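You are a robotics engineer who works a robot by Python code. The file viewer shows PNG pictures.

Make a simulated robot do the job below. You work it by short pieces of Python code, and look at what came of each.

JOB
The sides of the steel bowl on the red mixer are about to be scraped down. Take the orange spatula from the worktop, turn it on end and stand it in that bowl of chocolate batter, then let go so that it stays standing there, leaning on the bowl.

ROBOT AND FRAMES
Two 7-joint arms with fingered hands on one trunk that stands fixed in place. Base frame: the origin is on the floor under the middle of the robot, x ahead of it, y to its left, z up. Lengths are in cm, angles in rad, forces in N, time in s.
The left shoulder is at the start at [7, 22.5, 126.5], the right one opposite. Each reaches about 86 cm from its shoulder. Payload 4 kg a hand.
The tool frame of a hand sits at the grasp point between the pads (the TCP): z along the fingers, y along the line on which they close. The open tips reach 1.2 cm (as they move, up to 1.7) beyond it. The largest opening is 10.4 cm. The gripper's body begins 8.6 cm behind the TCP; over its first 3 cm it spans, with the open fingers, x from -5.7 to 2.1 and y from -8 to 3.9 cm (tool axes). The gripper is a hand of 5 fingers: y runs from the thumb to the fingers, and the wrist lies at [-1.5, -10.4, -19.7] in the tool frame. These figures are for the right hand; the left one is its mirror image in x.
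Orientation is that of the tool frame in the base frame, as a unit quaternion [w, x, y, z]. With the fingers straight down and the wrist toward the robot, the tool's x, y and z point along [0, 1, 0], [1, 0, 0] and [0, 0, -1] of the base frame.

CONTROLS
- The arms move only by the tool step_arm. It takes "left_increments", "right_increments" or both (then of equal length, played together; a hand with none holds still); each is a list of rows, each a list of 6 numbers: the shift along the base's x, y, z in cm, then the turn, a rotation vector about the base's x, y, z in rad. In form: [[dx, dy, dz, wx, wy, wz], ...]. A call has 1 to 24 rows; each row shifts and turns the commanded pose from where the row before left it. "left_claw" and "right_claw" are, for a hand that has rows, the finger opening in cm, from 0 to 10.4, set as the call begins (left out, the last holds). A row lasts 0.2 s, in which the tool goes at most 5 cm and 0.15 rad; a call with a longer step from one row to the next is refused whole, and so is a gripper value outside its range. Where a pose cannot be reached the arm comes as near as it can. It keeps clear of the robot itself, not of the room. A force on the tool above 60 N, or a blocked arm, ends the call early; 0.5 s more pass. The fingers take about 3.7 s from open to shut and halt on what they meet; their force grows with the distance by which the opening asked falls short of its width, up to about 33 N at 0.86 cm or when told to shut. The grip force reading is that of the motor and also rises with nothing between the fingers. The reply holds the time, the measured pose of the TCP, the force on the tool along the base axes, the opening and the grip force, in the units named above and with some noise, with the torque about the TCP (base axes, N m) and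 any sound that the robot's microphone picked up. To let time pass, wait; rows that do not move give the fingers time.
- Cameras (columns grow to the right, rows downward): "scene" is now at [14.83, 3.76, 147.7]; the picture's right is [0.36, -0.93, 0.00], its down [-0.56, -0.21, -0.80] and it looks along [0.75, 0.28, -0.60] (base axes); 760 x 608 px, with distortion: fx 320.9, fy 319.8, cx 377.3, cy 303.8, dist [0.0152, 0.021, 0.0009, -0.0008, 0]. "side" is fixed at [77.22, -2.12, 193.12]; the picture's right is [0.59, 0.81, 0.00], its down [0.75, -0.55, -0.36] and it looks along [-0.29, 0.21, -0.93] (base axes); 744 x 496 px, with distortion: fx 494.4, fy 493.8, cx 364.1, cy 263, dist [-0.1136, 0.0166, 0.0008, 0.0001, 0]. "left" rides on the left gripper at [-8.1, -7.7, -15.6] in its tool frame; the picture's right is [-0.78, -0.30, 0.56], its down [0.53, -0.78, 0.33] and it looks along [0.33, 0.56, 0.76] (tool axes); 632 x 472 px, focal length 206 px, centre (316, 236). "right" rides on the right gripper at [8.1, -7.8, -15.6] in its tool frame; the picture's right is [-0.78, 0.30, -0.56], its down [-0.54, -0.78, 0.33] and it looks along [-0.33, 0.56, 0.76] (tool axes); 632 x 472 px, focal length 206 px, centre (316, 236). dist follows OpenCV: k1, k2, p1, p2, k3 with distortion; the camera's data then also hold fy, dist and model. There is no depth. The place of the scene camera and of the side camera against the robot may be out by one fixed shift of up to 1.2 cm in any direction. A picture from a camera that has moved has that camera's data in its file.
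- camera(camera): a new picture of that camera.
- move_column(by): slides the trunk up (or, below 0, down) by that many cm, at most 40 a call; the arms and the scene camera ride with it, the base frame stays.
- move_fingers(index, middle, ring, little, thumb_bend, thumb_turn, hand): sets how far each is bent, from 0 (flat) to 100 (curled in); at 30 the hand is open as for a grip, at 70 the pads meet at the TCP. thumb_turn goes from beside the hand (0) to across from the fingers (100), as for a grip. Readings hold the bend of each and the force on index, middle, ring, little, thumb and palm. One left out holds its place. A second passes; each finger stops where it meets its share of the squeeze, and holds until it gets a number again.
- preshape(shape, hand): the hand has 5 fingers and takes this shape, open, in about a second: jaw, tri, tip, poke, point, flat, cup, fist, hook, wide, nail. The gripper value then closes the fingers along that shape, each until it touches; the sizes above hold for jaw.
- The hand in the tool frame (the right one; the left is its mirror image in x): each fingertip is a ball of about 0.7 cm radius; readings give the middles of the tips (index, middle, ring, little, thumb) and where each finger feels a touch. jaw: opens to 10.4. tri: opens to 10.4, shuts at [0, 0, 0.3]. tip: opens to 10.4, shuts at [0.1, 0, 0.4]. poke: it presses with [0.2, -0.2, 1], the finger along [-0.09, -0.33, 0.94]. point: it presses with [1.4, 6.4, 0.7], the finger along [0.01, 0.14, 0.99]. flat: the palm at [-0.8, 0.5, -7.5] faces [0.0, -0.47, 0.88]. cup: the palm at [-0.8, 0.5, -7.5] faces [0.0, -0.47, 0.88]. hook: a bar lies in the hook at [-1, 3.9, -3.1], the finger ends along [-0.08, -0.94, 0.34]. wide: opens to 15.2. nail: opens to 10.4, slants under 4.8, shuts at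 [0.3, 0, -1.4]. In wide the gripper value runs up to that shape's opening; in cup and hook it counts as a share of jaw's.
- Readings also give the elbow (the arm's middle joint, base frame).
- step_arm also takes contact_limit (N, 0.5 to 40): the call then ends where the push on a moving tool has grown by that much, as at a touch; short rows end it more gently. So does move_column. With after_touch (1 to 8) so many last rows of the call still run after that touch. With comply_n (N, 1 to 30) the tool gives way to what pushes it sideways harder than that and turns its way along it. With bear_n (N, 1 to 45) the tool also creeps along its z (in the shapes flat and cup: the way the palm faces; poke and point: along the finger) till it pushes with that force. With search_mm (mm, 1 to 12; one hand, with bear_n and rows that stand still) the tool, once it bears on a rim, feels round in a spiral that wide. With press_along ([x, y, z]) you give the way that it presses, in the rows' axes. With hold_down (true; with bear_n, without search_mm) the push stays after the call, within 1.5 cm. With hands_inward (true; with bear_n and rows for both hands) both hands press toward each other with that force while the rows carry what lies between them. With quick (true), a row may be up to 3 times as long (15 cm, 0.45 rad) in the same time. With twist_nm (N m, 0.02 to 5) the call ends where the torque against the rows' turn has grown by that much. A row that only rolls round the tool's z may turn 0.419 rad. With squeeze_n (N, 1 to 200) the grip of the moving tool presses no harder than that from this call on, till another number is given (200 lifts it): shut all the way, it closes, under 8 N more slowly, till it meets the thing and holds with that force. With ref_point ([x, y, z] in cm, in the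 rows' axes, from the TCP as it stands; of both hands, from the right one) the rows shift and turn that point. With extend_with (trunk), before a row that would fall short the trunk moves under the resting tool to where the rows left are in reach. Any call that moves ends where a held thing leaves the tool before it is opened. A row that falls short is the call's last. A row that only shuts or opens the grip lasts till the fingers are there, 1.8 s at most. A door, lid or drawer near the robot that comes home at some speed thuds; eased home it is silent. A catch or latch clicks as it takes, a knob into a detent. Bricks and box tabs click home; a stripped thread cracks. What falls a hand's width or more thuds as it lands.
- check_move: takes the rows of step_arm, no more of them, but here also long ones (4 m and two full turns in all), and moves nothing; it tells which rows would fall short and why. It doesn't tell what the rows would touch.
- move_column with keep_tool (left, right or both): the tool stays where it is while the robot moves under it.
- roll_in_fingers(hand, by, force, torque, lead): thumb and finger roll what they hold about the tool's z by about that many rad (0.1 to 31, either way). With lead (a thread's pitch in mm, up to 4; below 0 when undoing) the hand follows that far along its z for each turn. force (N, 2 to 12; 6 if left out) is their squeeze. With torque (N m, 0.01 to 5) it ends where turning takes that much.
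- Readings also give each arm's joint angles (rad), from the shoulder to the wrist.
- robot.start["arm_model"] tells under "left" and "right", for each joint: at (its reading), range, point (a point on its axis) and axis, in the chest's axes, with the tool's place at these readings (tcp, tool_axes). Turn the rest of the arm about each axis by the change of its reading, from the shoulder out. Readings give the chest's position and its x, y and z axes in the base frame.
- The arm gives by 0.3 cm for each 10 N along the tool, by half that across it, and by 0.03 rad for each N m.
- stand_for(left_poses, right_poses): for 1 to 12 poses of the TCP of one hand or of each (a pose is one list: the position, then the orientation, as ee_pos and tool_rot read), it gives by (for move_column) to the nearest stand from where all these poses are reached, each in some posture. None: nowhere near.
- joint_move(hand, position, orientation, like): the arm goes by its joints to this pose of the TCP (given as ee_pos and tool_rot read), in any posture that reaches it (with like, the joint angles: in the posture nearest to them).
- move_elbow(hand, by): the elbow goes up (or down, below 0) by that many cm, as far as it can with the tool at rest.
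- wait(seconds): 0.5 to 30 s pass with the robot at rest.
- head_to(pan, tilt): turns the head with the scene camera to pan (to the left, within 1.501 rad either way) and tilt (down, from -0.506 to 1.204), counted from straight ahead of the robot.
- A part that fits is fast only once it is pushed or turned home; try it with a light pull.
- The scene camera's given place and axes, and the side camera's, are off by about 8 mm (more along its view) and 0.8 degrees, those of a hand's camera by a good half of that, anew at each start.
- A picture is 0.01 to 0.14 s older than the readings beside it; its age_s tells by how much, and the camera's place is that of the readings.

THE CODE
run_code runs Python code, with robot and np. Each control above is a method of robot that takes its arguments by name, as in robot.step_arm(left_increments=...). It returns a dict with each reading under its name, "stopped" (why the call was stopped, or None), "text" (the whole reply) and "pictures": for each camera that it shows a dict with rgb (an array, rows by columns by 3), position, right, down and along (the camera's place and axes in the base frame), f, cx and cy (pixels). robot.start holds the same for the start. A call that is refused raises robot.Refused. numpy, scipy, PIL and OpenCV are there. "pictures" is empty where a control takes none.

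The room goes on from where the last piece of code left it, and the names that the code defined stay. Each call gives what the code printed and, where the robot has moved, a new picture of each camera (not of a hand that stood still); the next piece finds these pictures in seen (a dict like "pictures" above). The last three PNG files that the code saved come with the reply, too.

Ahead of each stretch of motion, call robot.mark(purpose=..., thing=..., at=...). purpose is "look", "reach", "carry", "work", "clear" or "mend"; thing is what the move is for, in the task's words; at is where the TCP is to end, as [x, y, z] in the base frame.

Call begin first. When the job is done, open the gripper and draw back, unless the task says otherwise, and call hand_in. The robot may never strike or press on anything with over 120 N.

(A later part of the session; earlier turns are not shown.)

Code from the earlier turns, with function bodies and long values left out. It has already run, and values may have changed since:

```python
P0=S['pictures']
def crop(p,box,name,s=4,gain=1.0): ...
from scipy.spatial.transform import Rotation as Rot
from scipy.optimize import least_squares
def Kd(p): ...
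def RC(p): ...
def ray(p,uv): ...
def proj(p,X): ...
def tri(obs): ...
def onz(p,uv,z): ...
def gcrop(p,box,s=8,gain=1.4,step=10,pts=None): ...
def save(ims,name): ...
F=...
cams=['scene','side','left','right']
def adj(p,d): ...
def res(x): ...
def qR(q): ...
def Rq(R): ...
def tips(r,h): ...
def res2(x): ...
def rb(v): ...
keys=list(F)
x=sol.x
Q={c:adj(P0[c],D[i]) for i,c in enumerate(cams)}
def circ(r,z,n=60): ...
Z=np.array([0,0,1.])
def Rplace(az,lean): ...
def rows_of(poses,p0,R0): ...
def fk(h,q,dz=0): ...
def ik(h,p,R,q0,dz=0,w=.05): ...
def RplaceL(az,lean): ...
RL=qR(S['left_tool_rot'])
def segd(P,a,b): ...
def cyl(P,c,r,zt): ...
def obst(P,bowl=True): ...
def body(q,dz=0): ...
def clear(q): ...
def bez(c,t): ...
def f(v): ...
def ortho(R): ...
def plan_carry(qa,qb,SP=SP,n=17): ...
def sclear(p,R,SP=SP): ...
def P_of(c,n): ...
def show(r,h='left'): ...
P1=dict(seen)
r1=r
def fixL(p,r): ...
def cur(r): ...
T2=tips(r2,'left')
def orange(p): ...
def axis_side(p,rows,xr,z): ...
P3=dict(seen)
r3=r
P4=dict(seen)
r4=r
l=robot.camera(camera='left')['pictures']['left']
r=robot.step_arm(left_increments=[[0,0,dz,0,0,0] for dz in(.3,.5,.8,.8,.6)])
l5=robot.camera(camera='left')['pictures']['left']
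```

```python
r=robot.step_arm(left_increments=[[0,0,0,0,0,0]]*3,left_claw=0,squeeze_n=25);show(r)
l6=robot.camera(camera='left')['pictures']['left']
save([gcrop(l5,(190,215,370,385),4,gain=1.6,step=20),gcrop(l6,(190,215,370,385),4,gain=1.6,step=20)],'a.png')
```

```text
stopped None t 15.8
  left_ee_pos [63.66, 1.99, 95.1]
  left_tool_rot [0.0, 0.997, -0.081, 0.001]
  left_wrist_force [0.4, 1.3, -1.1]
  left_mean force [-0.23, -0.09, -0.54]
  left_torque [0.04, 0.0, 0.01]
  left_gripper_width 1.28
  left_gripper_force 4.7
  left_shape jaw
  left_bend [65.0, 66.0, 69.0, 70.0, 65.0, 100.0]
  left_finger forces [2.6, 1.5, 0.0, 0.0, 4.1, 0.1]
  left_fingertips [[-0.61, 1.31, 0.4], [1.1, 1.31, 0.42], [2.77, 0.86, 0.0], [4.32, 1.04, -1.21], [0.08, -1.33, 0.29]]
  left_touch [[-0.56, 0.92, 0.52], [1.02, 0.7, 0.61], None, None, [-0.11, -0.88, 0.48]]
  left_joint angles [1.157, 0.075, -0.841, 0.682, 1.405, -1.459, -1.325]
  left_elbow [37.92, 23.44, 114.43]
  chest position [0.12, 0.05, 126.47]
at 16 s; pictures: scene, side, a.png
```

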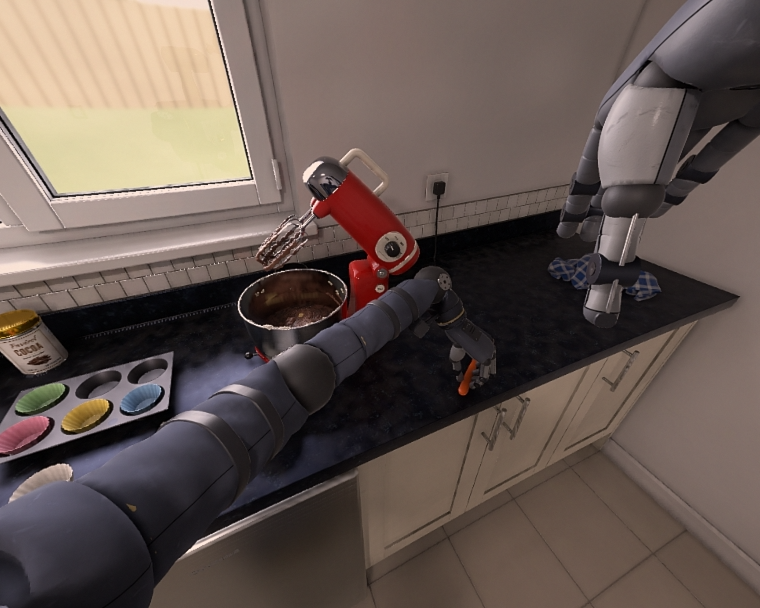

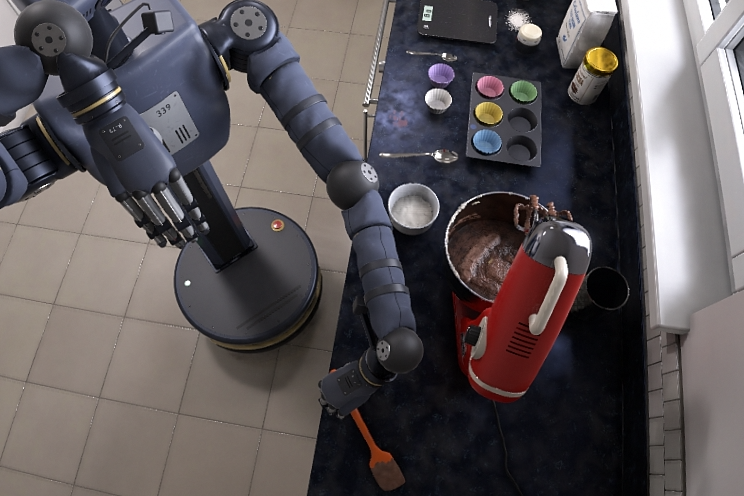

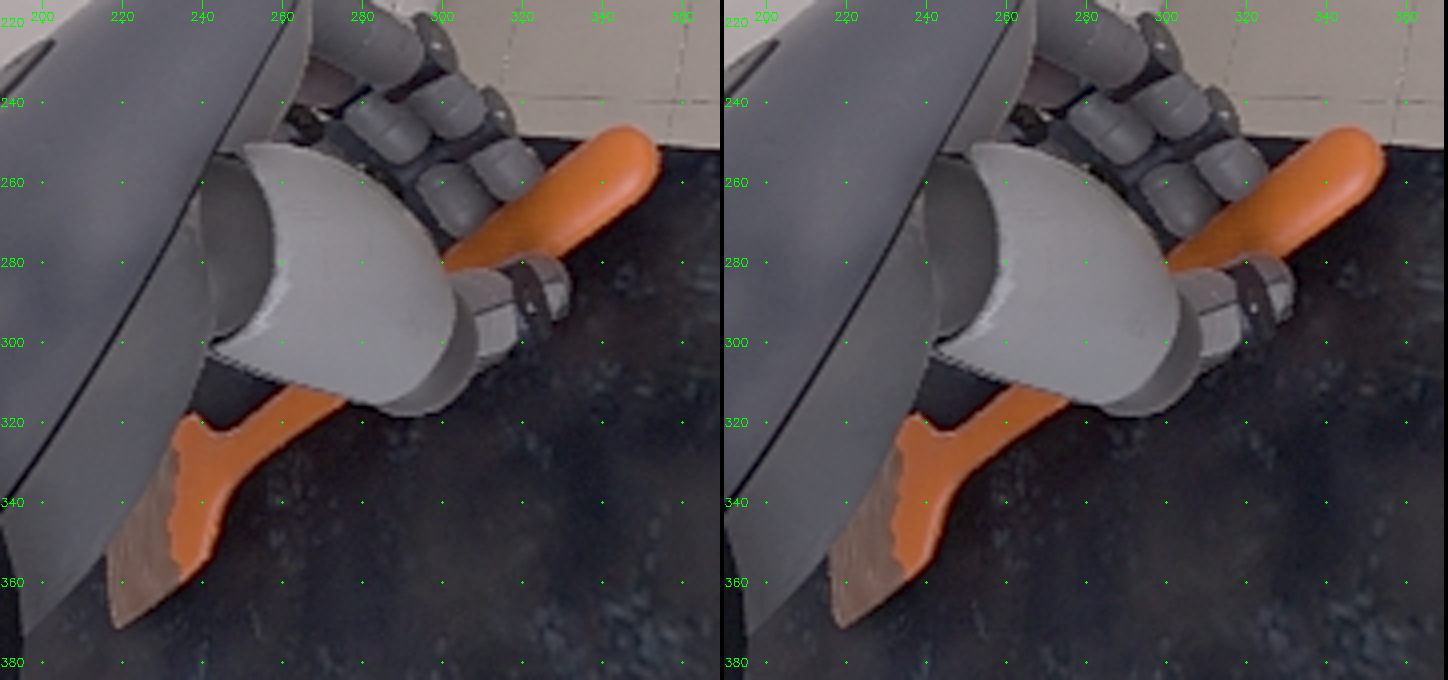

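```python
r6=r
def edge_pts(p,cols,rows):
    im=np.array(p['rgb']).astype(float).mean(2);o=[]
    for u in cols:
        c=im[rows[0]:rows[1],u];g=c[:-1]-c[1:];i=np.argmax(g);o.append((u,rows[0]+i+.5))
    return o
for nm,p,rr,rows in[('1',P1['left'],r1,(255,310)),('4',P4['left'],r4,(235,265)),('3',P3['left'],r3,(235,270))]:
    for pp in (p,fixL(p,rr)):
        E=np.array([onz(pp,uv,91.1) for uv in edge_pts(p,[372,390,410,440,470],rows)]);print(nm,E[:,0],E[:,0]+E[:,1])
for uv in[(308,490),(326.5,385),(340,310)]:
    E=onz(Q['side'],uv,91.1);print(E,E[0]+E[1])
print('corner now',onz(fixL(l6,r6),(219,371),91.3),onz(Q['side'],(405,482),91.3))
```

```text
1 [54.47 52.96 51.36 49.33 47.58] [60.29 60.4  60.3  60.31 60.32]
1 [54.28 52.76 51.16 49.11 47.35] [60.35 60.45 60.34 60.35 60.35]
4 [57.98 56.85 55.82 54.38 53.18] [60.54 60.44 60.56 60.5  60.56]
4 [57.8  56.66 55.63 54.17 52.97] [60.57 60.46 60.57 60.51 60.56]
3 [58.44 57.26 56.01 54.4  53.02] [60.44 60.56 60.51 60.52 60.52]
3 [58.26 57.07 55.82 54.2  52.8 ] [60.47 60.58 60.54 60.53 60.53]
[ 76.06 -14.6   91.1 ] 61.46404668332397
[61.59 -0.3  91.1 ] 61.29167044478689
[50.26 10.95 91.1 ] 61.20744649977779
corner now [83.65  1.64 91.3 ] [85.72  1.38 91.3 ]
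at 16 s; pictures: none, as the robot has not moved
```

```python
T1=tips(r1,'left');T3=tips(r3,'left')
KN2=[('scene',T1[0],(456,388.7)),('scene',T1[4],(428,374)),('scene',T2[0],(451.3,404.5)),('scene',T2[4],(428,391)),('scene',T3[0],(476.3,390)),('scene',T3[4],(453,377.5)),('right',T2[0],(237,231)),('right',T2[4],(224,217.5))]
LK=[(P1['left'],r1,T1[0],(314.3,245.3)),(P1['left'],r1,T1[1],(301.7,253)),(P1['left'],r1,T1[2],(288,260)),(P3['left'],r3,T3[0],(315.5,248.5)),(P3['left'],r3,T3[1],(303,256.3))]
LF={'corner':(236.3,368.7),'shL':(255.5,359),'shR':(252,327.5),'neck':(270,334.5),'hend':(361,288)}
def fl(p,r,d):
    R=qR(r['left_tool_rot'])@RL.T;return adj(p,np.r_[R@d[:3],R@d[3:]])
def res3(x):
    D=x[:24].reshape(4,6);Q={c:adj(P0[c],D[i]) for i,c in enumerate(cams)};X=dict(zip(keys,x[28:].reshape(-1,3)))
    o=[res2(x)]+[(proj(Q[c],Xi)[0]-uv)/.9 for c,Xi,uv in KN2]+[(proj(fl(p,rr,D[2]),Xi)[0]-uv)/1.5 for p,rr,Xi,uv in LK]
    o+=[(proj(fl(P1['left'],r1,D[2]),X[k])[0]-uv)/1.5 for k,uv in LF.items()]
    o+=[[(X['corner'][2]-91.4)/.3,(X['hend'][2]-91.7)/.3]]
    return np.concatenate(o)
sol=least_squares(res3,x,loss='soft_l1');x=sol.x;D=x[:24].reshape(4,6);print(np.c_[D[:,:3],np.degrees(D[:,3:])],x[24:28],np.sqrt(np.mean(sol.fun**2)),sol.fun[-38:])
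Q={c:adj(P0[c],D[i]) for i,c in enumerate(cams)};XF=dict(zip(keys,x[28:].reshape(-1,3)));print(XF)
BC=x[24:27].copy();BR=x[27]
for p,rr,rows in[(P1['left'],r1,(255,310)),(P4['left'],r4,(235,265))]:
    E=np.array([onz(fixL(p,rr),uv,91.1) for uv in edge_pts(p,[372,390,410,440,470],rows)]);print(E[:,0],E[:,0]+E[:,1])
for uv in[(308,490),(326.5,385),(340,310)]:
    E=onz(Q['side'],uv,91.1);print(E,E[0]+E[1])
print('corner now',onz(fixL(l6,r6),(219,371),91.3),onz(Q['side'],(405,482),91.3))
print('len',np.linalg.norm(onz(Q['side'],(342,343.3),91.5)-onz(Q['side'],(399.5,461),91.3)))
```

```text
[[-0.69 -0.62  0.25  0.73 -0.97 -0.24]
 [-1.04  0.78 -0.59  0.09  0.38  0.38]
 [-0.35 -0.05  0.47 -0.33  0.3   0.04]
 [-0.22  0.    0.09  0.29  0.14 -0.18]] [ 62.43  41.15 108.54  11.46] 0.5324542124372816 [ 0.02 -0.11 -0.24  0.04 -1.02  0.04 -0.1   0.58  0.28 -0.23  0.34  0.07
 -0.69 -0.37 -0.27  0.11  0.11  0.28 -0.51  0.36 -0.02 -0.05 -0.29 -0.13
 -0.78 -0.56 -0.4   0.24 -0.04  0.72  0.48 -0.2  -0.04  0.52  0.14 -0.03
 -1.22  0.11]
{'hend': array([56.54,  7.13, 91.73]), 'corner': array([81.58,  4.99, 91.03]), 'neck': array([72.74,  4.24, 91.25]), 'shL': array([76.54,  6.  , 91.47]), 'shR': array([75.41,  1.4 , 91.53]), 'tilt': array([ 72.68,  24.84, 107.58]), 'hinge': array([ 72.71,  24.44, 111.82]), 'lever': array([55.33, 52.34, 92.85]), 'knob': array([ 71.65,  21.62, 118.49]), 'label': array([70.95, 26.28, 95.99])}
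[54.42 52.89 51.27 49.2  47.41] [60.61 60.71 60.6  60.61 60.61]
[57.94 56.78 55.73 54.24 53.01] [60.77 60.65 60.77 60.7  60.75]
[ 75.49 -14.39  91.1 ] 61.10090612259195
[61.08 -0.14 91.1 ] 60.940702076303154
[49.76 11.1  91.1 ] 60.86562562942885
corner now [84.12  1.72 91.3 ] [85.13  1.5  91.3 ]
len 25.81190212320917
at 16 s; pictures: none, as the robot has not moved
```

```python
p6,R6=cur(r)
def Rz(a): return Rot.from_rotvec([0,0,np.radians(a)]).as_matrix()
poses=[]
for a,b in[(.08,0),(.25,.05),(.45,.15),(.65,.3),(.82,.5),(.94,.7),(1,.86),(1,.95),(1,1)]:
    poses.append((p6+np.array([-4.6*a,-4.6*a,(92.25-p6[2])*b]),Rz(12.5*a)@R6))
rows=rows_of(poses,p6,R6);c=robot.check_move(left_increments=rows);print(c['text'])
if 'every row is in reach' in c['text']:
    robot.mark(purpose='mend',thing='orange spatula',at=[float(v) for v in poses[-1][0]])
    r=robot.step_arm(left_increments=rows);show(r)
```

```text
every row is in reach
left fingertips at the last pose, as now bent (base frame): [[58.3, -4.1, 91.9], [60.0, -3.9, 91.9], [61.7, -3.4, 92.3], [63.2, -3.4, 93.5], [58.8, -1.3, 92.0]]
stopped None t 17.9
  left_ee_pos [58.86, -2.75, 92.29]
  left_tool_rot [0.0, 1.0, 0.029, 0.002]
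  left_wrist_force [-0.8, 0.2, -0.4]
  left_torque [0.0, -0.06, 0.01]
  left_gripper_width 1.28
  left_gripper_force 4.8
  left_shape jaw
  left_bend [66.0, 66.0, 70.0, 70.0, 65.0, 100.0]
  left_finger forces [1.9, 2.2, 0.9, 0.0, 4.1, 0.0]
  left_fingertips [[-0.61, 1.35, 0.48], [1.1, 1.31, 0.42], [2.77, 0.86, 0.0], [4.32, 1.04, -1.21], [0.08, -1.33, 0.29]]
  left_touch [[-0.67, 0.77, 0.48], [1.11, 0.66, 0.53], [2.68, 0.53, 0.52], None, [0.01, -0.97, 0.61]]
  left_joint angles [0.96, 0.15, -0.881, 1.107, 1.25, -1.288, -0.873]
  left_elbow [34.51, 25.81, 108.97]
  chest position [0.09, 0.05, 126.47]
at 18 s; pictures: scene, left, side
```

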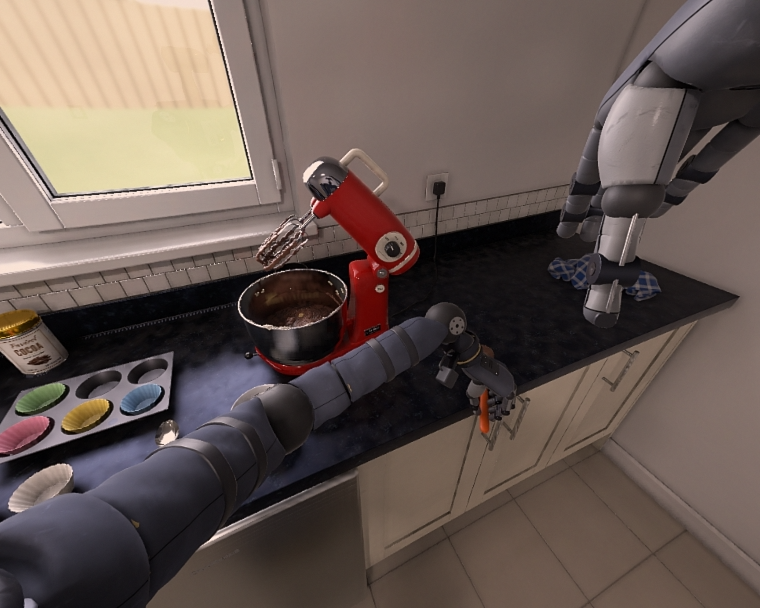

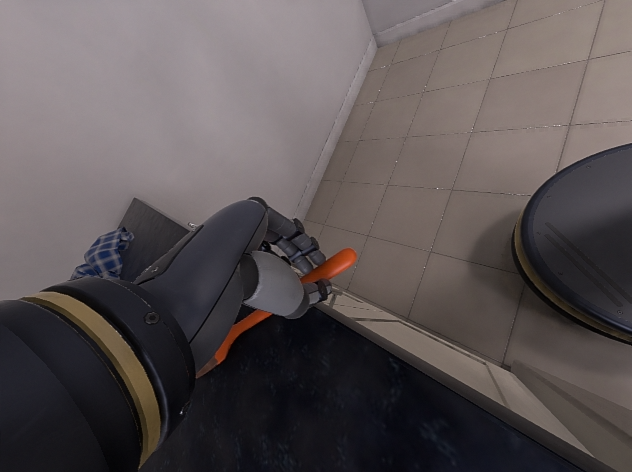

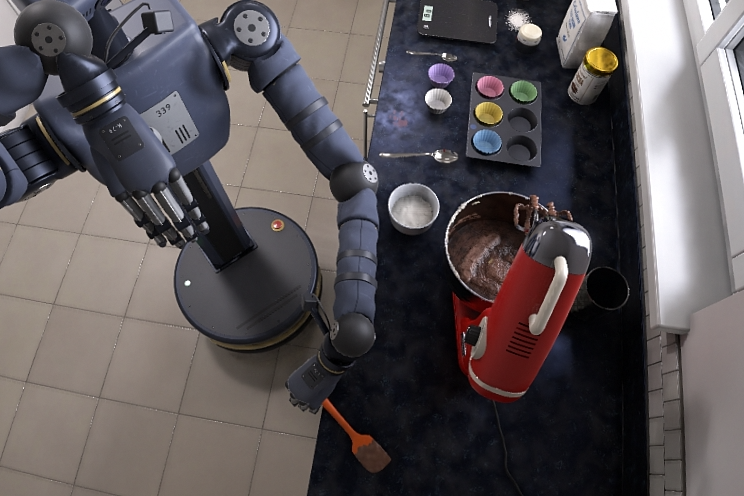

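```python
l7=seen['left'];r7=r;p7,R7=cur(r)
robot.mark(purpose='mend',thing='orange spatula',at=[58.6,-2.75,91.55])
r=robot.step_arm(left_increments=[[0,0,0,0,0,0]],left_claw=2.8);show(r)
if max(r['left_finger forces'])<.4:
    Rn=R7@Rot.from_rotvec([0,-np.radians(2.5),0]).as_matrix();print(Rn[:,0])
    row=np.array(rows_of([(p7+[-.25,0,-.72],Rn)],p7,R7)[0])
    r=robot.step_arm(left_increments=[list(map(float,row/2))]*2,contact_limit=3);show(r)
l8=robot.camera(camera='left')['pictures']['left']
save([gcrop(l7,(190,215,370,385),4,gain=1.6,step=20),gcrop(l8,(190,215,370,385),4,gain=1.6,step=20)],'a.png')
```

```text
stopped None t 19.1
  left_ee_pos [58.88, -2.72, 92.26]
  left_tool_rot [0.0, 1.0, 0.03, 0.002]
  left_wrist_force [0.5, 0.3, 0.1]
  left_mean force [-0.46, 0.03, 0.42]
  left_torque [0.02, 0.03, 0.03]
  left_gripper_width 2.8
  left_gripper_force 0.0
  left_shape jaw
  left_bend [60.0, 59.0, 60.0, 59.0, 59.0, 100.0]
  left_finger forces [0.0, 0.0, 0.0, 0.1, 0.0, 0.1]
  left_fingertips [[-0.6, 2.05, 0.41], [1.12, 2.1, 0.4], [2.78, 2.11, -0.05], [4.32, 2.28, -1.15], [0.05, -2.21, 0.27]]
  left_joint angles [0.962, 0.15, -0.881, 1.105, 1.25, -1.288, -0.873]
  left_elbow [34.51, 25.81, 108.97]
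  chest position [0.11, 0.04, 126.47]
[ 1.    0.06 -0.04]
stopped None t 19.8
  left_ee_pos [58.67, -2.9, 91.68]
  left_tool_rot [0.001, 0.999, 0.029, -0.019]
  left_wrist_force [-0.2, -0.1, -0.4]
  left_torque [0.02, -0.02, 0.01]
  left_gripper_width 2.82
  left_gripper_force 0.0
  left_shape jaw
  left_bend [60.0, 59.0, 60.0, 59.0, 60.0, 100.0]
  left_finger forces [0.1, 0.1, 0.0, 0.0, 0.0, 0.0]
  left_fingertips [[-0.6, 2.05, 0.41], [1.12, 2.1, 0.4], [2.78, 2.11, -0.05], [4.28, 2.41, -1.18], [0.05, -2.21, 0.27]]
  left_joint angles [0.963, 0.133, -0.878, 1.058, 1.271, -1.306, -0.887]
  left_elbow [34.96, 25.47, 108.72]
  chest position [0.13, 0.03, 126.47]
at 20 s; pictures: scene, left, side, a.png
```

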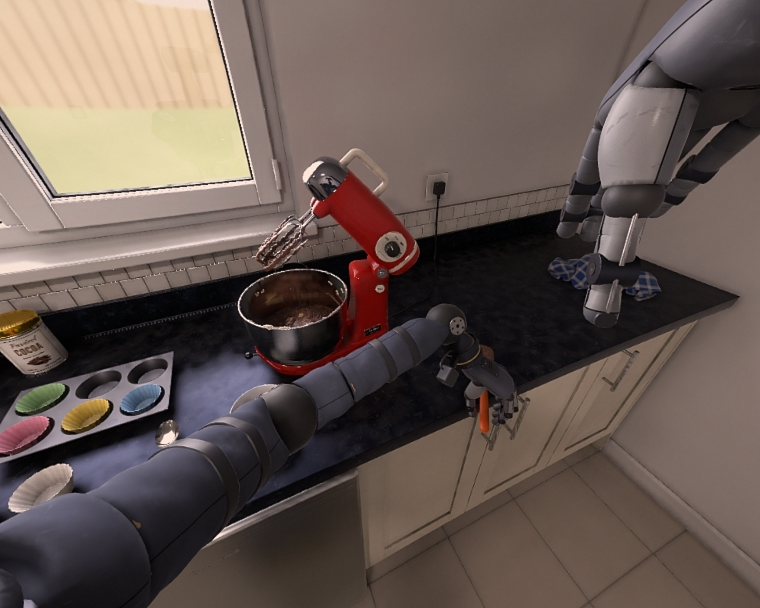

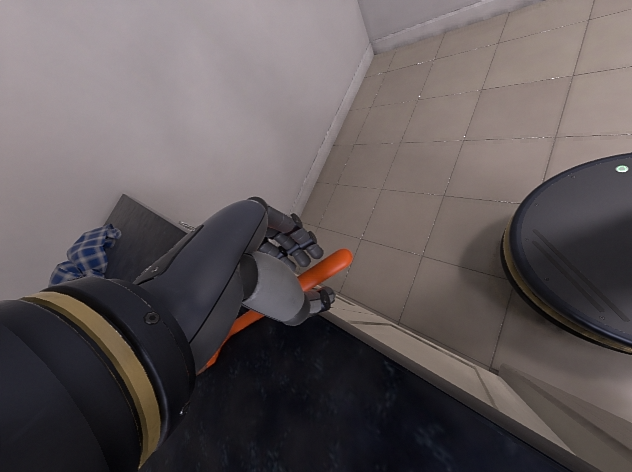

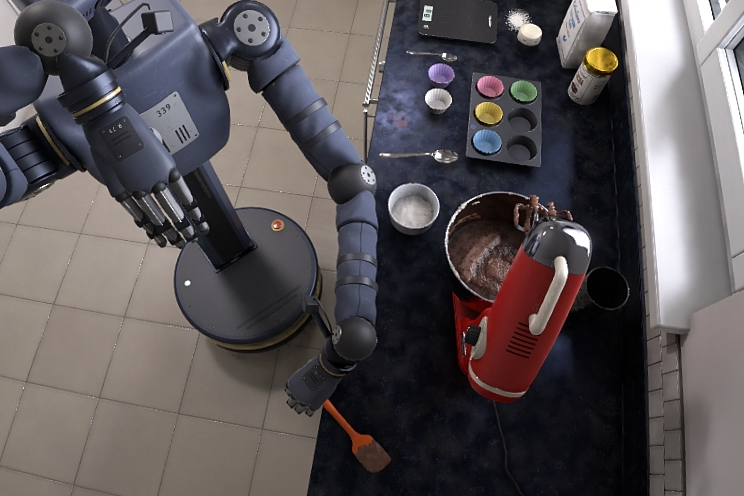

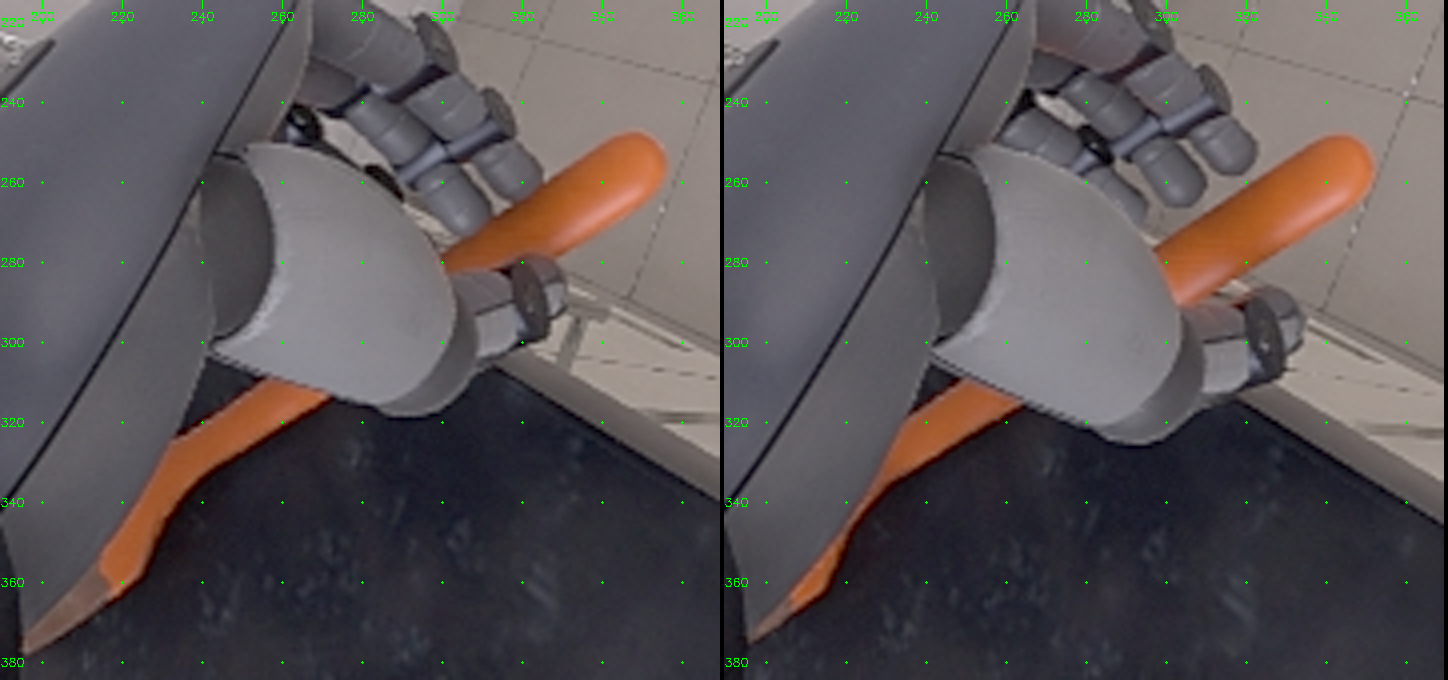

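```python
r=robot.step_arm(left_increments=[[0,.08,-.15,0,0,0],[0]*6,[0]*6],left_claw=0,squeeze_n=22);show(r)
l9=robot.camera(camera='left')['pictures']['left']
save([gcrop(l8,(190,215,370,385),4,gain=1.6,step=20),gcrop(l9,(190,215,370,385),4,gain=1.6,step=20)],'a.png')
```

```text
stopped None t 20.9
  left_ee_pos [58.53, -2.66, 91.37]
  left_tool_rot [-0.001, 0.999, 0.03, -0.018]
  left_wrist_force [0.5, -0.2, 0.0]
  left_mean force [0.06, 0.23, -0.28]
  left_torque [-0.04, -0.03, -0.02]
  left_gripper_width 1.05
  left_gripper_force 19.7
  left_shape jaw
  left_bend [65.0, 66.0, 66.0, 70.0, 66.0, 100.0]
  left_finger forces [0.5, 0.8, 0.7, 0.1, 1.9, 0.1]
  left_fingertips [[-0.65, 1.29, 0.49], [1.14, 1.28, 0.46], [2.8, 1.18, 0.09], [4.2, 0.9, -1.19], [-0.02, -1.51, 0.31]]
  left_touch [[-0.79, 0.79, 0.13], [1.11, 0.71, 0.02], [2.68, 0.65, -0.09], None, [-0.09, -0.95, 0.11]]
  left_joint angles [0.96, 0.134, -0.878, 1.058, 1.271, -1.304, -0.89]
  left_elbow [34.82, 25.48, 108.42]
  chest position [0.11, 0.03, 126.47]
at 21 s; pictures: scene, left, side, a.png
```

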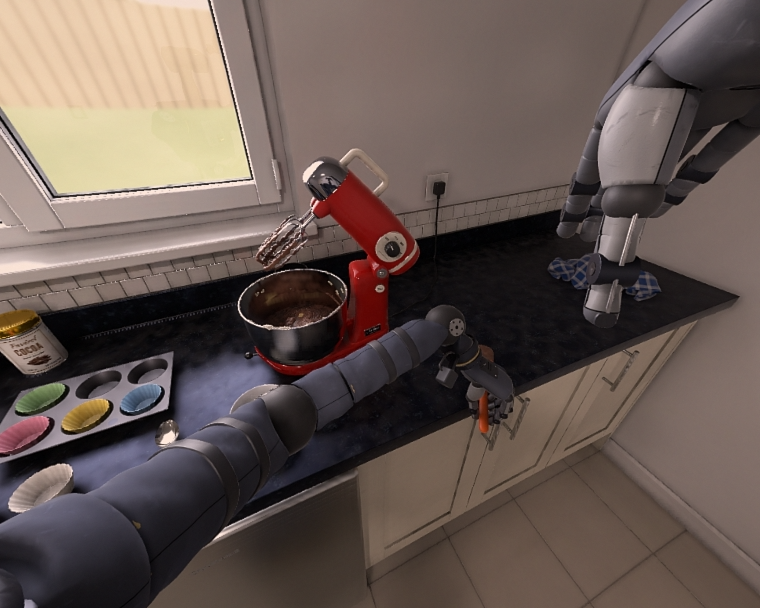

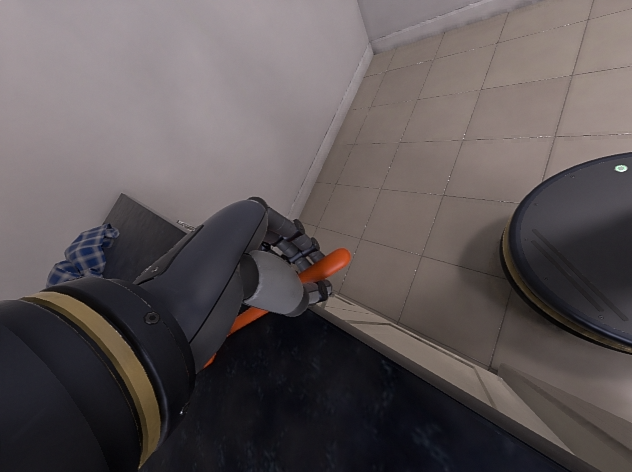

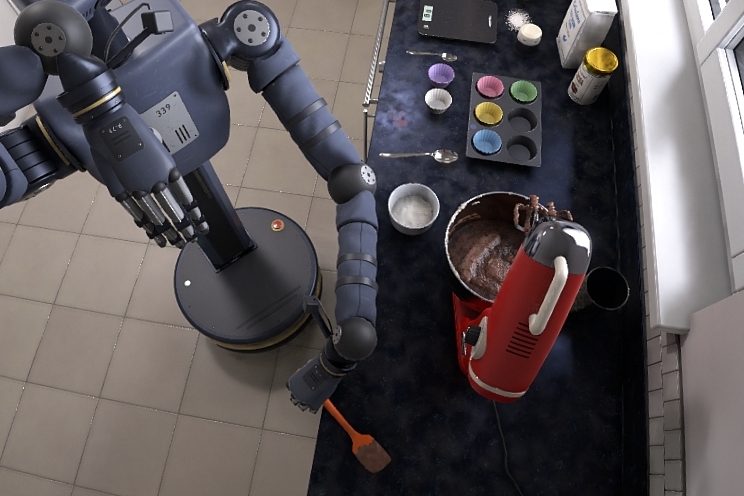

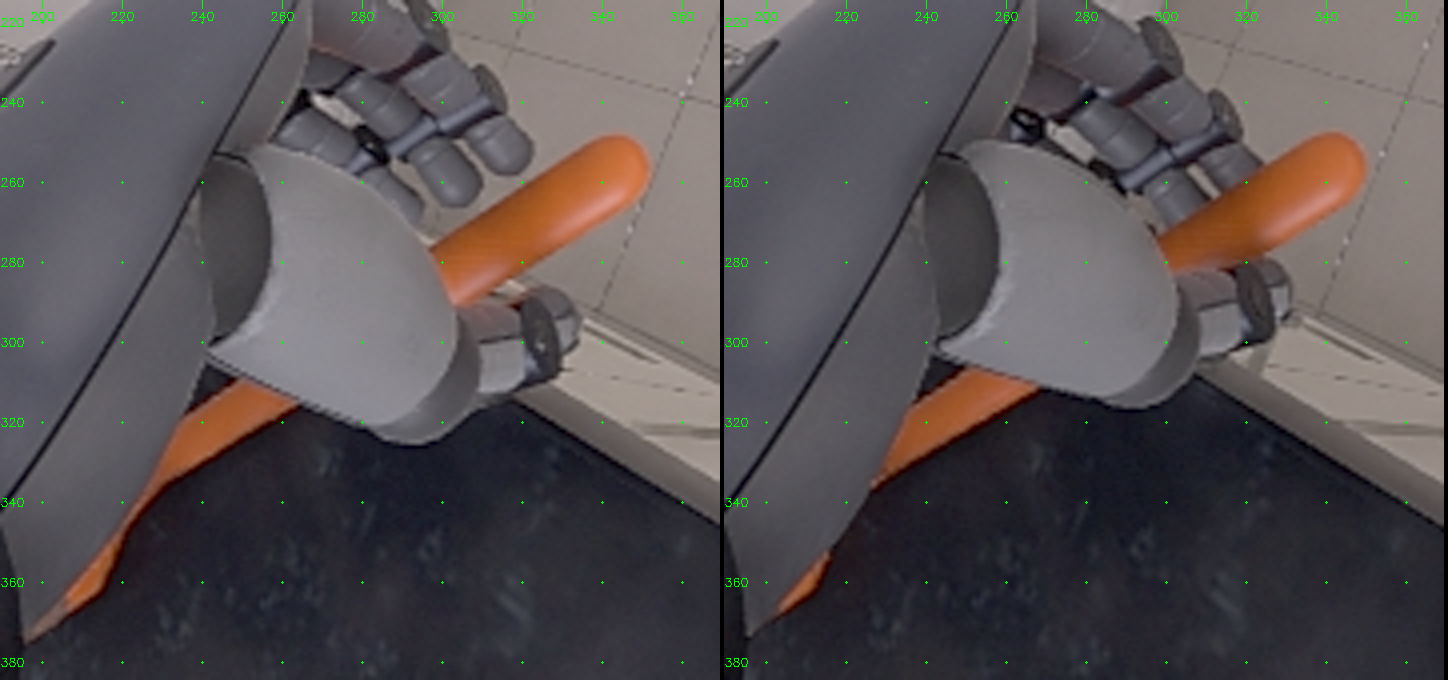

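```python
robot.mark(purpose='carry',thing='orange spatula',at=[58.5,-2.7,94.6])
r=robot.step_arm(left_increments=[[0,0,dz,0,0,0] for dz in(0,0,.3,.6,.8,.8,.7)]);show(r)
l10=robot.camera(camera='left')['pictures']['left']
save([gcrop(l9,(190,215,370,385),4,gain=1.6,step=20),gcrop(l10,(190,215,370,385),4,gain=1.6,step=20)],'a.png')
```

```text
stopped None t 22.8
  left_ee_pos [58.56, -2.54, 94.67]
  left_tool_rot [-0.001, 0.999, 0.029, -0.021]
  left_wrist_force [-0.4, -0.3, 0.2]
  left_torque [-0.04, 0.03, 0.0]
  left_gripper_width 1.06
  left_gripper_force 21.9
  left_shape jaw
  left_bend [66.0, 68.0, 68.0, 69.0, 67.0, 100.0]
  left_finger forces [10.8, 4.0, 3.0, 0.1, 17.9, 0.0]
  left_fingertips [[-0.63, 1.34, 0.26], [1.14, 1.05, 0.31], [2.8, 1.11, -0.02], [4.34, 0.98, -1.21], [-0.16, -0.84, 0.23]]
  left_touch [[-0.71, 1.21, -0.24], [1.12, 0.91, -0.07], [2.68, 0.61, -0.17], None, [-0.16, -0.54, -0.24]]
  left_joint angles [0.997, 0.145, -0.86, 1.105, 1.279, -1.356, -0.838]
  left_elbow [35.05, 25.75, 109.62]
  chest position [0.12, 0.05, 126.47]
at 23 s; pictures: scene, left, side, a.png
```

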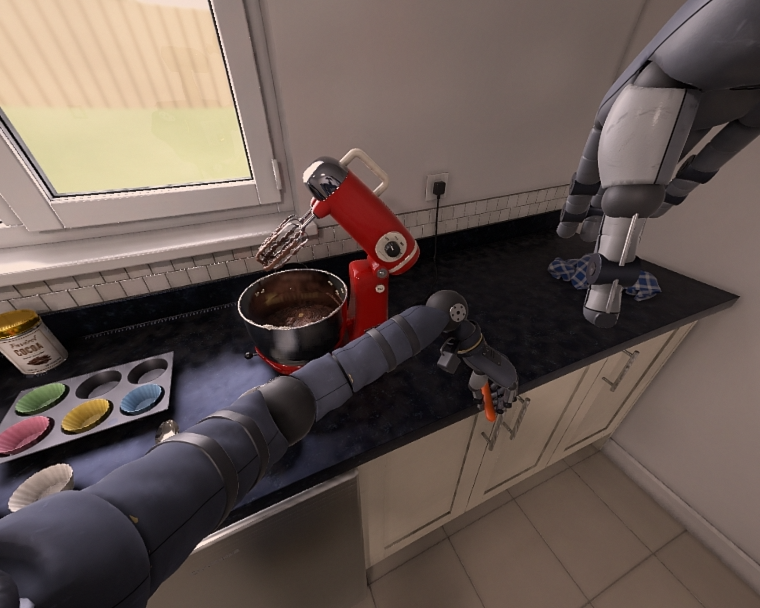

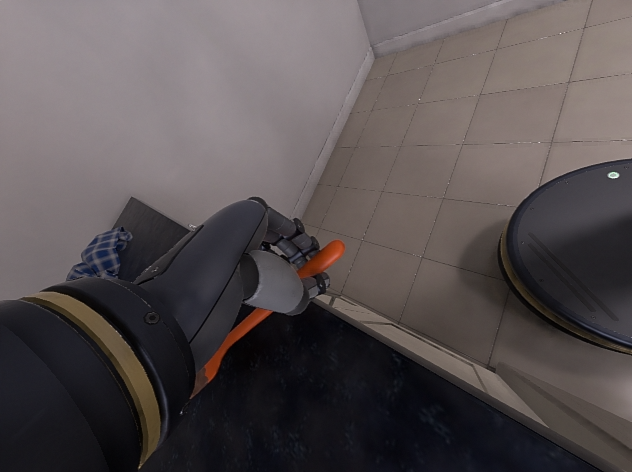

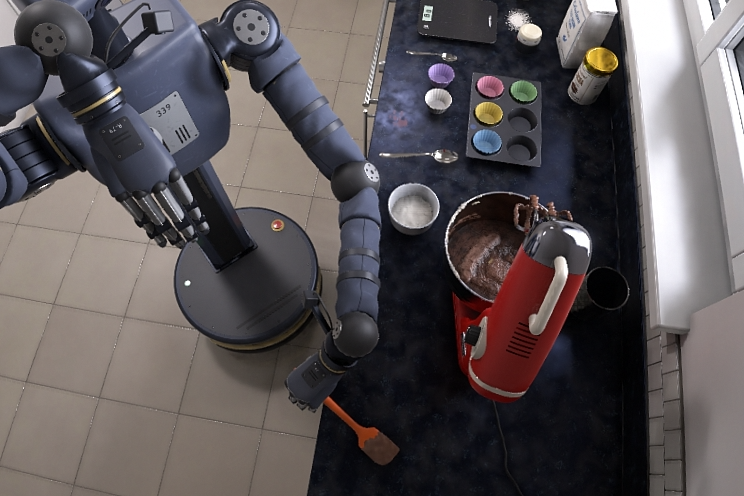

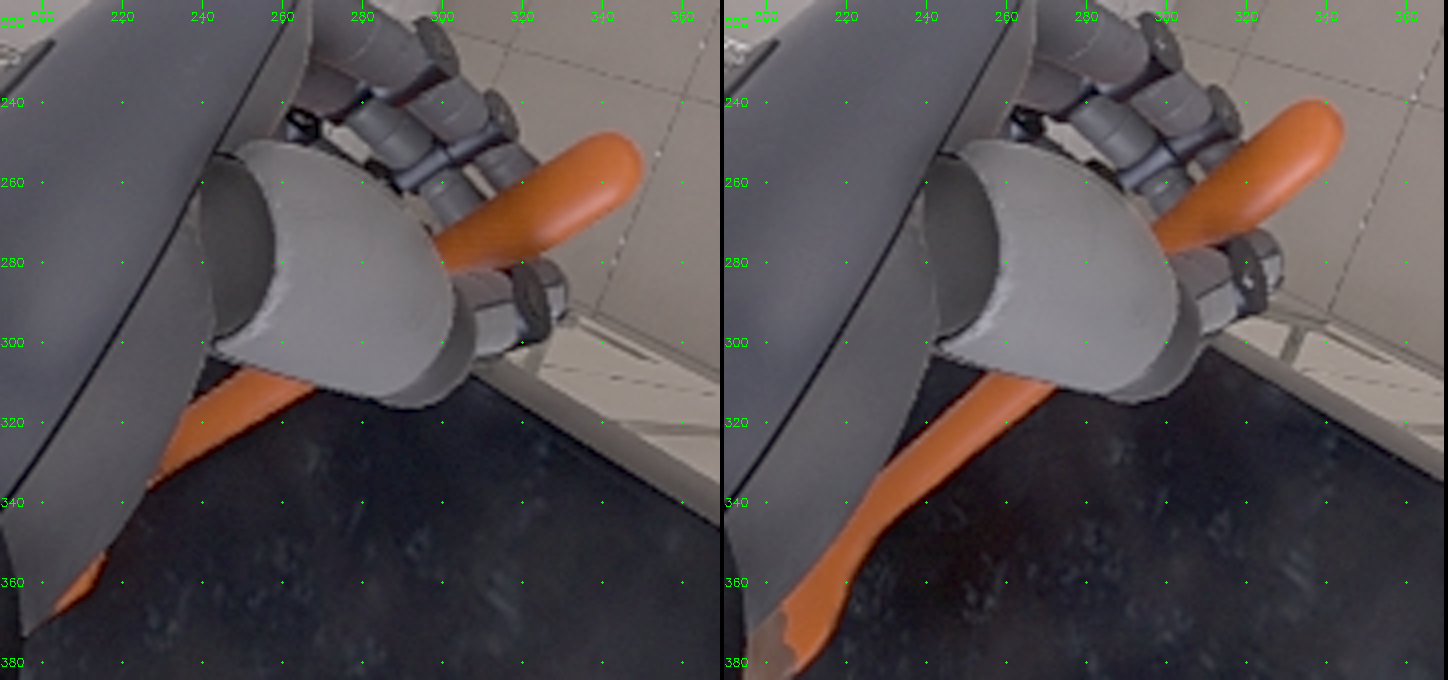

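```python
P10=dict(seen);r10=r;P10['right']=robot.camera(camera='right')['pictures']['right']
save([gcrop(P10['left'],(170,330,250,420),8,gain=1.7),gcrop(P10['side'],(315,385,410,475),8,gain=1.5)],'a.png')
save([gcrop(P10['right'],(215,170,300,280),7,gain=1.5),gcrop(P10['scene'],(455,340,530,435),8,gain=1.5)],'b.png')
```

```text
at 23 s; pictures: a.png, b.png
```

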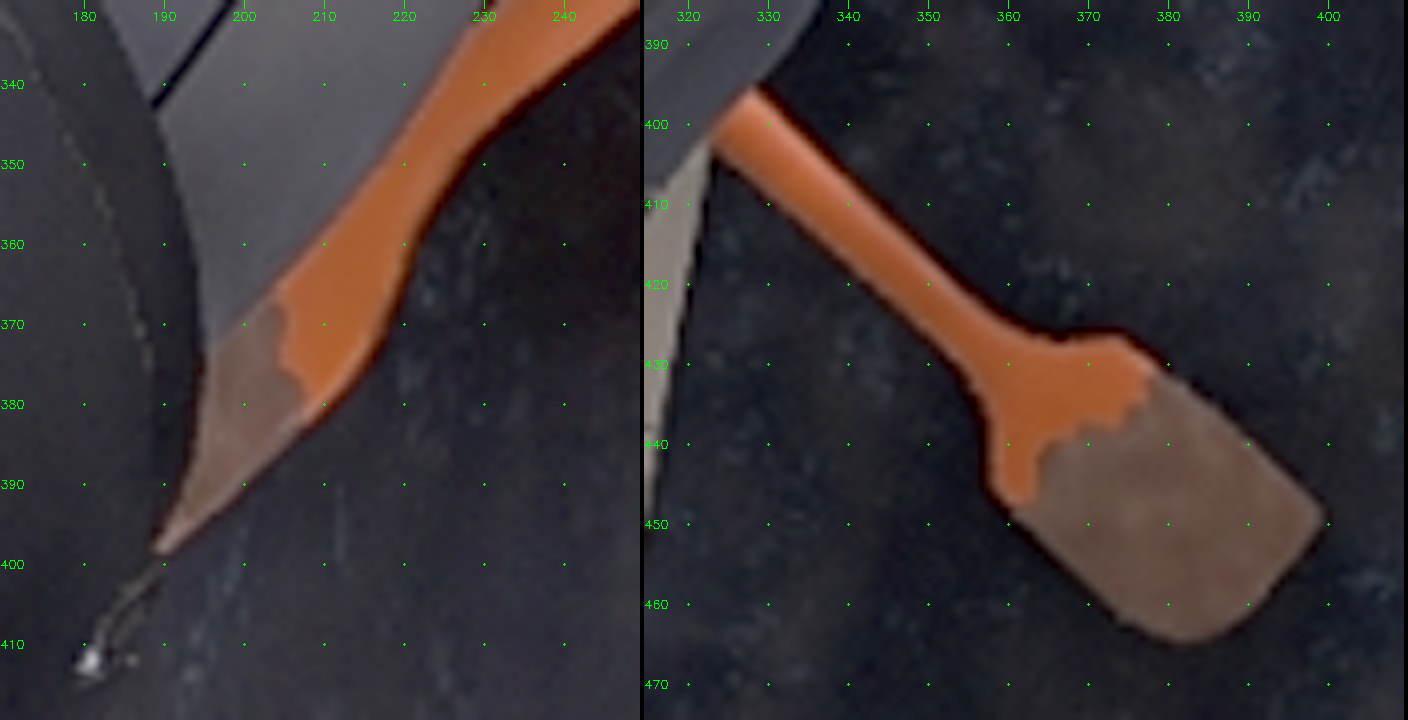

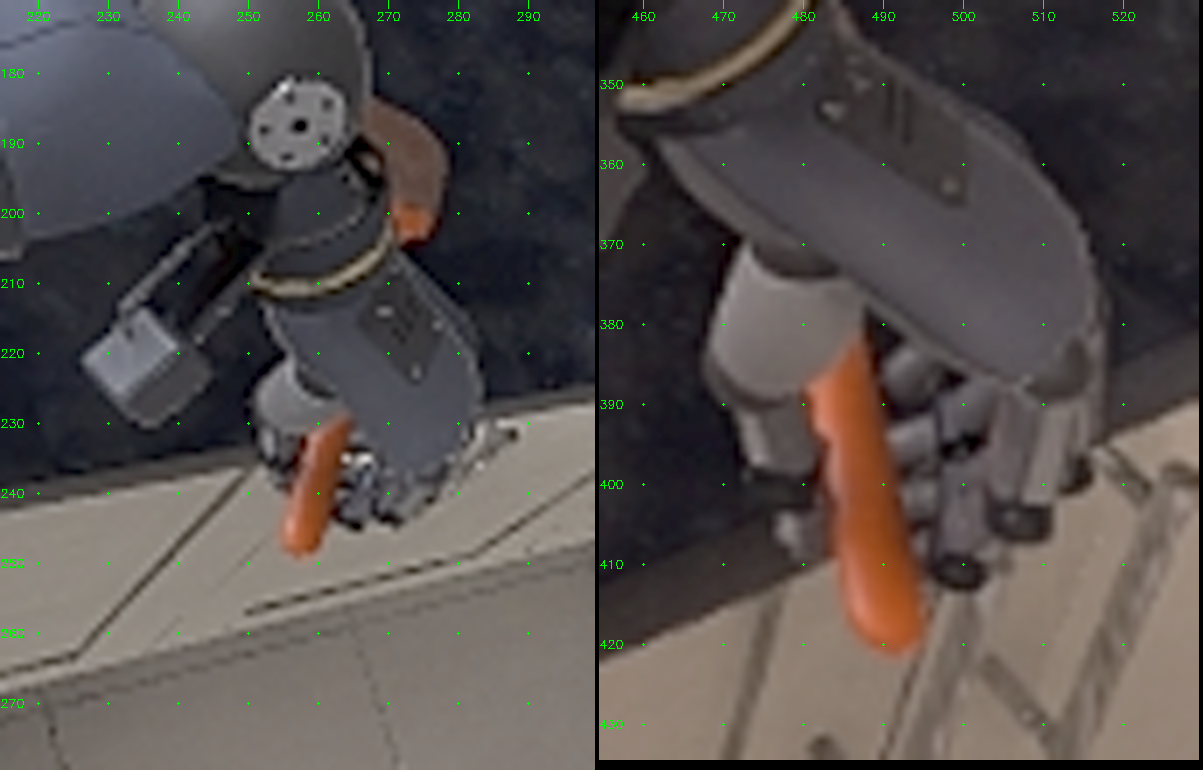

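```python
e0=onz(Q['side'],(342,343.3),91.6);n0=onz(Q['side'],(374.5,409.5),91.5);sx=n0-e0;sx[2]=0;sx/=np.linalg.norm(sx);Rm=np.c_[sx,np.cross(-Z,sx),-Z]
M={k:Rm.T@(onz(Q['side'],F[k]['side'],91.55)-e0) for k in('hend','corner','neck','shL','shR')};print(M)
print([Rm.T@(onz(Q['side'],uv,91.55)-e0) for uv in[(399.5,461),(391,463.5),(384,459.5)]])
def fitsp(obs,r,v0=None):
    p,R=cur(r)
    def f(v):
        Rs=Rot.from_rotvec(v[3:]).as_matrix()
        return np.r_[np.concatenate([proj(c,p+R@(v[:3]+Rs@M[k]))[0]-uv for c,k,uv in obs]),((v[:3]+Rs@[3.3,0,0])[1:]-[.3,-.3])/.15]
    s_=least_squares(f,np.array([-3.3,0,0,0,0,0]) if v0 is None else v0);print(s_.x[:3],np.degrees(s_.x[3:]),s_.fun);return s_.x
lc=fixL(P10['left'],r10)
vs=fitsp([(Q['side'],'corner',(399,449)),(Q['side'],'shL',(379,431)),(Q['side'],'shR',(361,448.3)),(Q['side'],'neck',(357.5,428)),(lc,'shL',(208,382.5)),(lc,'corner',(188.5,398.5)),(lc,'hend',(337.5,246)),(Q['scene'],'hend',(490.5,417)),(Q['right'],'shR',(276,200)),(Q['right'],'hend',(257.7,246.5))],r10)
Rs=Rot.from_rotvec(vs[3:]).as_matrix();p10,R10=cur(r10)
print('tip tool',vs[:3]+Rs@[25.8,0,0],'base',p10+R10@(vs[:3]+Rs@[25.8,0,0]))
```

```text
{'hend': array([0.48, 0.05, 0.05]), 'corner': array([25.7 , -1.8 ,  0.05]), 'neck': array([17.05,  0.25,  0.05]), 'shL': array([20.48, -2.12,  0.05]), 'shR': array([20.13,  2.6 ,  0.05])}
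[array([25.78,  0.09,  0.05]), array([25.45,  1.77,  0.05]), array([24.19,  2.63,  0.05])]
[-3.47  0.81 -0.65] [12.1  -3.88 -9.33] [ 0.06  1.57  0.46 -0.15  0.9  -0.16  0.36  0.01  2.82 -1.47 -2.32  1.1
 -0.48  0.03 -0.21  0.38 -0.97  2.12 -0.46  0.88 -0.3  -1.23]
tip tool [21.93 -3.52  0.64] base [80.2   2.25 93.13]
at 23 s; pictures: none, as the robot has not moved
```

```python
def spts(vs):
    Rs=Rot.from_rotvec(vs[3:]).as_matrix()
    return vs[:3]+np.array([[0,0,0],[8,0,0],[13,0,0],[17,0,0],[20,2.6,0],[20,-2.2,0],[25.8,2.4,0],[25.8,-2.2,0]])@Rs.T
def tool_for(tip,az,lean,vs):
    Rs=Rot.from_rotvec(vs[3:]).as_matrix();Rsp,d=RplaceL(az,lean);R=Rsp@Rs.T
    return tip-R@(vs[:3]+Rs@[25.8,0,0]),R
qa=np.array(r10['left_joint angles']);print(fk('left',qa)[0]-p10)
plans={}
for az in(10,22):
    _,d=RplaceL(az,0)
    ph,Rh=tool_for(np.r_[BC[:2],112.5]-8.5*d,az,14,vs);pf,Rf=tool_for(np.r_[BC[:2],94.5]-5.3*d,az,21,vs)
    qb,er=ik('left',ph,Rh,np.array([.5,.3,-.3,2.3,1.9,1.5,-.8]));print(az,ph,pf,qb,er)
    cC=plan_carry(qa,qb,spts(vs));plans[az]=(cC,ph,Rh,pf,Rf)
    for q in [bez(cC,t) for t in np.linspace(0,1,12)]:
        p,R,pts=fk('left',q);print(q,p,'tip',p+R@spts(vs)[-1],clear(q),sclear(p,R,spts(vs)))
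    rows=rows_of(P_of(cC,22)+[(pf,Rf),(pf-8*d+[0,0,3],Rf)],p10,R10)
    print(np.linalg.norm(np.array(rows)[:22,3:],axis=1).sum(),robot.check_move(left_increments=rows)['text'])
```

```text
[ 0.26 -0.02  0.05]
10 [ 49.27  38.72 134.18] [ 49.85  38.82 115.42] [ 0.55  0.36 -0.21  2.34  2.1   1.57 -1.1 ] 9.535519192442138e-05
[ 1.    0.14 -0.86  1.1   1.28 -1.36 -0.84] [58.82 -2.56 94.72] tip [80.01  4.37 93.75] ('top', np.float64(3.3)) ('top', 2.7)
[ 0.91  0.32 -0.8   1.34  1.47 -1.11 -0.78] [59.24 -2.24 99.51] tip [79.4   7.1  97.38] ('top', np.float64(6.2)) ('top', 7.4)
[ 0.81  0.46 -0.77  1.55  1.61 -0.83 -0.73] [ 58.5   -1.54 104.38] tip [ 77.49   9.55 100.55] ('sugar', np.float64(5.9)) ('top', 10.6)
[ 0.73  0.58 -0.76  1.73  1.72 -0.54 -0.69] [ 57.04  -0.78 108.96] tip [ 74.77  11.36 102.92] ('sugar', np.float64(6.2)) ('col', 11.1)
[ 0.64  0.66 -0.77  1.89  1.8  -0.24 -0.66] [ 55.5    0.32 113.31] tip [ 71.85  12.84 104.72] ('sugar', np.float64(6.9)) ('head', 9.9)
[ 0.57  0.71 -0.77  2.03  1.85  0.07 -0.64] [ 54.32   2.22 117.57] tip [ 69.16  14.59 106.39] ('sugar', np.float64(8.1)) ('head', 7.3)
[ 0.51  0.74 -0.76  2.14  1.9   0.37 -0.64] [ 53.65   5.35 121.79] tip [ 66.88  17.11 108.19] ('top', np.float64(9.1)) ('head', 5.2)
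[ 0.47  0.73 -0.73  2.22  1.93  0.66 -0.67] [ 53.34   9.89 125.88] tip [ 64.93  20.66 110.14] ('top', np.float64(8.4)) ('head', 4.4)
[ 0.45  0.69 -0.67  2.28  1.96  0.93 -0.73] [ 53.03  15.82 129.63] tip [ 62.98  25.18 111.98] ('top', np.float64(7.5)) ('head', 5.4)
[ 0.46  0.61 -0.57  2.32  1.99  1.18 -0.81] [ 52.33  22.93 132.67] tip [ 60.67  30.17 113.27] ('top', np.float64(6.4)) ('bowl', 4.5)
[ 0.49  0.5  -0.42  2.34  2.04  1.39 -0.94] [ 51.04  30.79 134.45] tip [ 57.78  34.7  113.53] ('top', np.float64(5.5)) ('beat', 4.5)
[ 0.55  0.36 -0.21  2.34  2.1   1.57 -1.1 ] [ 49.27  38.72 134.18] tip [ 54.44  37.51 112.5 ] ('top', np.float64(5.1)) ('bowl', 3.8)
3.366255226412359 every row is in reach
left fingertips at the last pose, as now bent (base frame): [[41.6, 38.5, 119.2], [42.1, 38.7, 117.5], [42.3, 38.9, 115.8], [41.6, 38.7, 114.0], [42.5, 36.7, 118.6]]
22 [ 50.06  36.04 134.18] [ 50.61  36.26 115.42] [ 0.65  0.21 -0.33  2.16  1.77  1.64 -1.1 ] 8.41053043592408e-05
[ 1.    0.14 -0.86  1.1   1.28 -1.36 -0.84] [58.82 -2.56 94.72] tip [80.01  4.37 93.75] ('top', np.float64(3.3)) ('top', 2.7)
[ 0.86  0.16 -0.65  1.29  1.28 -1.18 -0.82] [ 60.37  -5.38 100.08] tip [80.63  3.9  98.88] ('sugar', np.float64(6.6)) ('top', 8.9)
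[ 0.73  0.15 -0.52  1.46  1.28 -0.98 -0.81] [ 61.25  -6.79 105.45] tip [ 80.34   4.65 103.86] ('sugar', np.float64(5.8)) ('top', 13.9)
[ 0.61  0.12 -0.44  1.62  1.28 -0.75 -0.83] [ 61.15  -7.25 110.94] tip [ 78.88   6.08 108.51] ('top', np.float64(5.6)) ('head', 13.9)
[ 0.5   0.09 -0.41  1.76  1.29 -0.49 -0.85] [ 60.15  -6.62 116.67] tip [ 76.35   8.22 112.72] ('top', np.float64(5.4)) ('head', 10.8)
[ 0.41  0.05 -0.42  1.88  1.3  -0.22 -0.89] [ 58.52  -4.45 122.4 ] tip [ 73.01  11.31 116.07] ('top', np.float64(6.5)) ('head', 8.3)
[ 0.34  0.02 -0.44  1.99  1.33  0.07 -0.93] [ 56.65  -0.45 127.48] tip [ 69.23  15.34 117.96] ('top', np.float64(7.9)) ('knob', 5.1)
[ 0.32 -0.   -0.46  2.07  1.38  0.38 -0.97] [ 54.88   5.21 131.13] tip [ 65.4   19.86 117.99] ('top', np.float64(8.8)) ('head', 4.8)
[ 0.32  0.   -0.48  2.13  1.44  0.69 -1.01] [ 53.46  11.95 132.97] tip [ 61.86  24.22 116.32] ('rhand', np.float64(6.9)) ('head', 6.1)
[ 0.38  0.03 -0.47  2.17  1.52  1.01 -1.05] [ 52.47  19.25 133.31] tip [ 58.9   28.1  113.85] ('rhand', np.float64(6.9)) ('bowl', 5.4)
[ 0.49  0.1  -0.43  2.18  1.63  1.32 -1.08] [ 51.63  27.12 133.23] tip [ 56.75  31.79 112.01] ('top', np.float64(5.3)) ('bowl', 3.3)
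[ 0.65  0.21 -0.33  2.16  1.77  1.64 -1.1 ] [ 50.06  36.04 134.18] tip [ 55.37  35.93 112.5 ] ('sugar', np.float64(5.4)) ('bowl', 3.8)
3.5136500484218844 every row is in reach
left fingertips at the last pose, as now bent (base frame): [[42.6, 34.2, 119.2], [43.1, 34.5, 117.5], [43.2, 34.7, 115.8], [42.6, 34.4, 114.0], [43.9, 32.6, 118.6]]
at 23 s; pictures: scene, side
```

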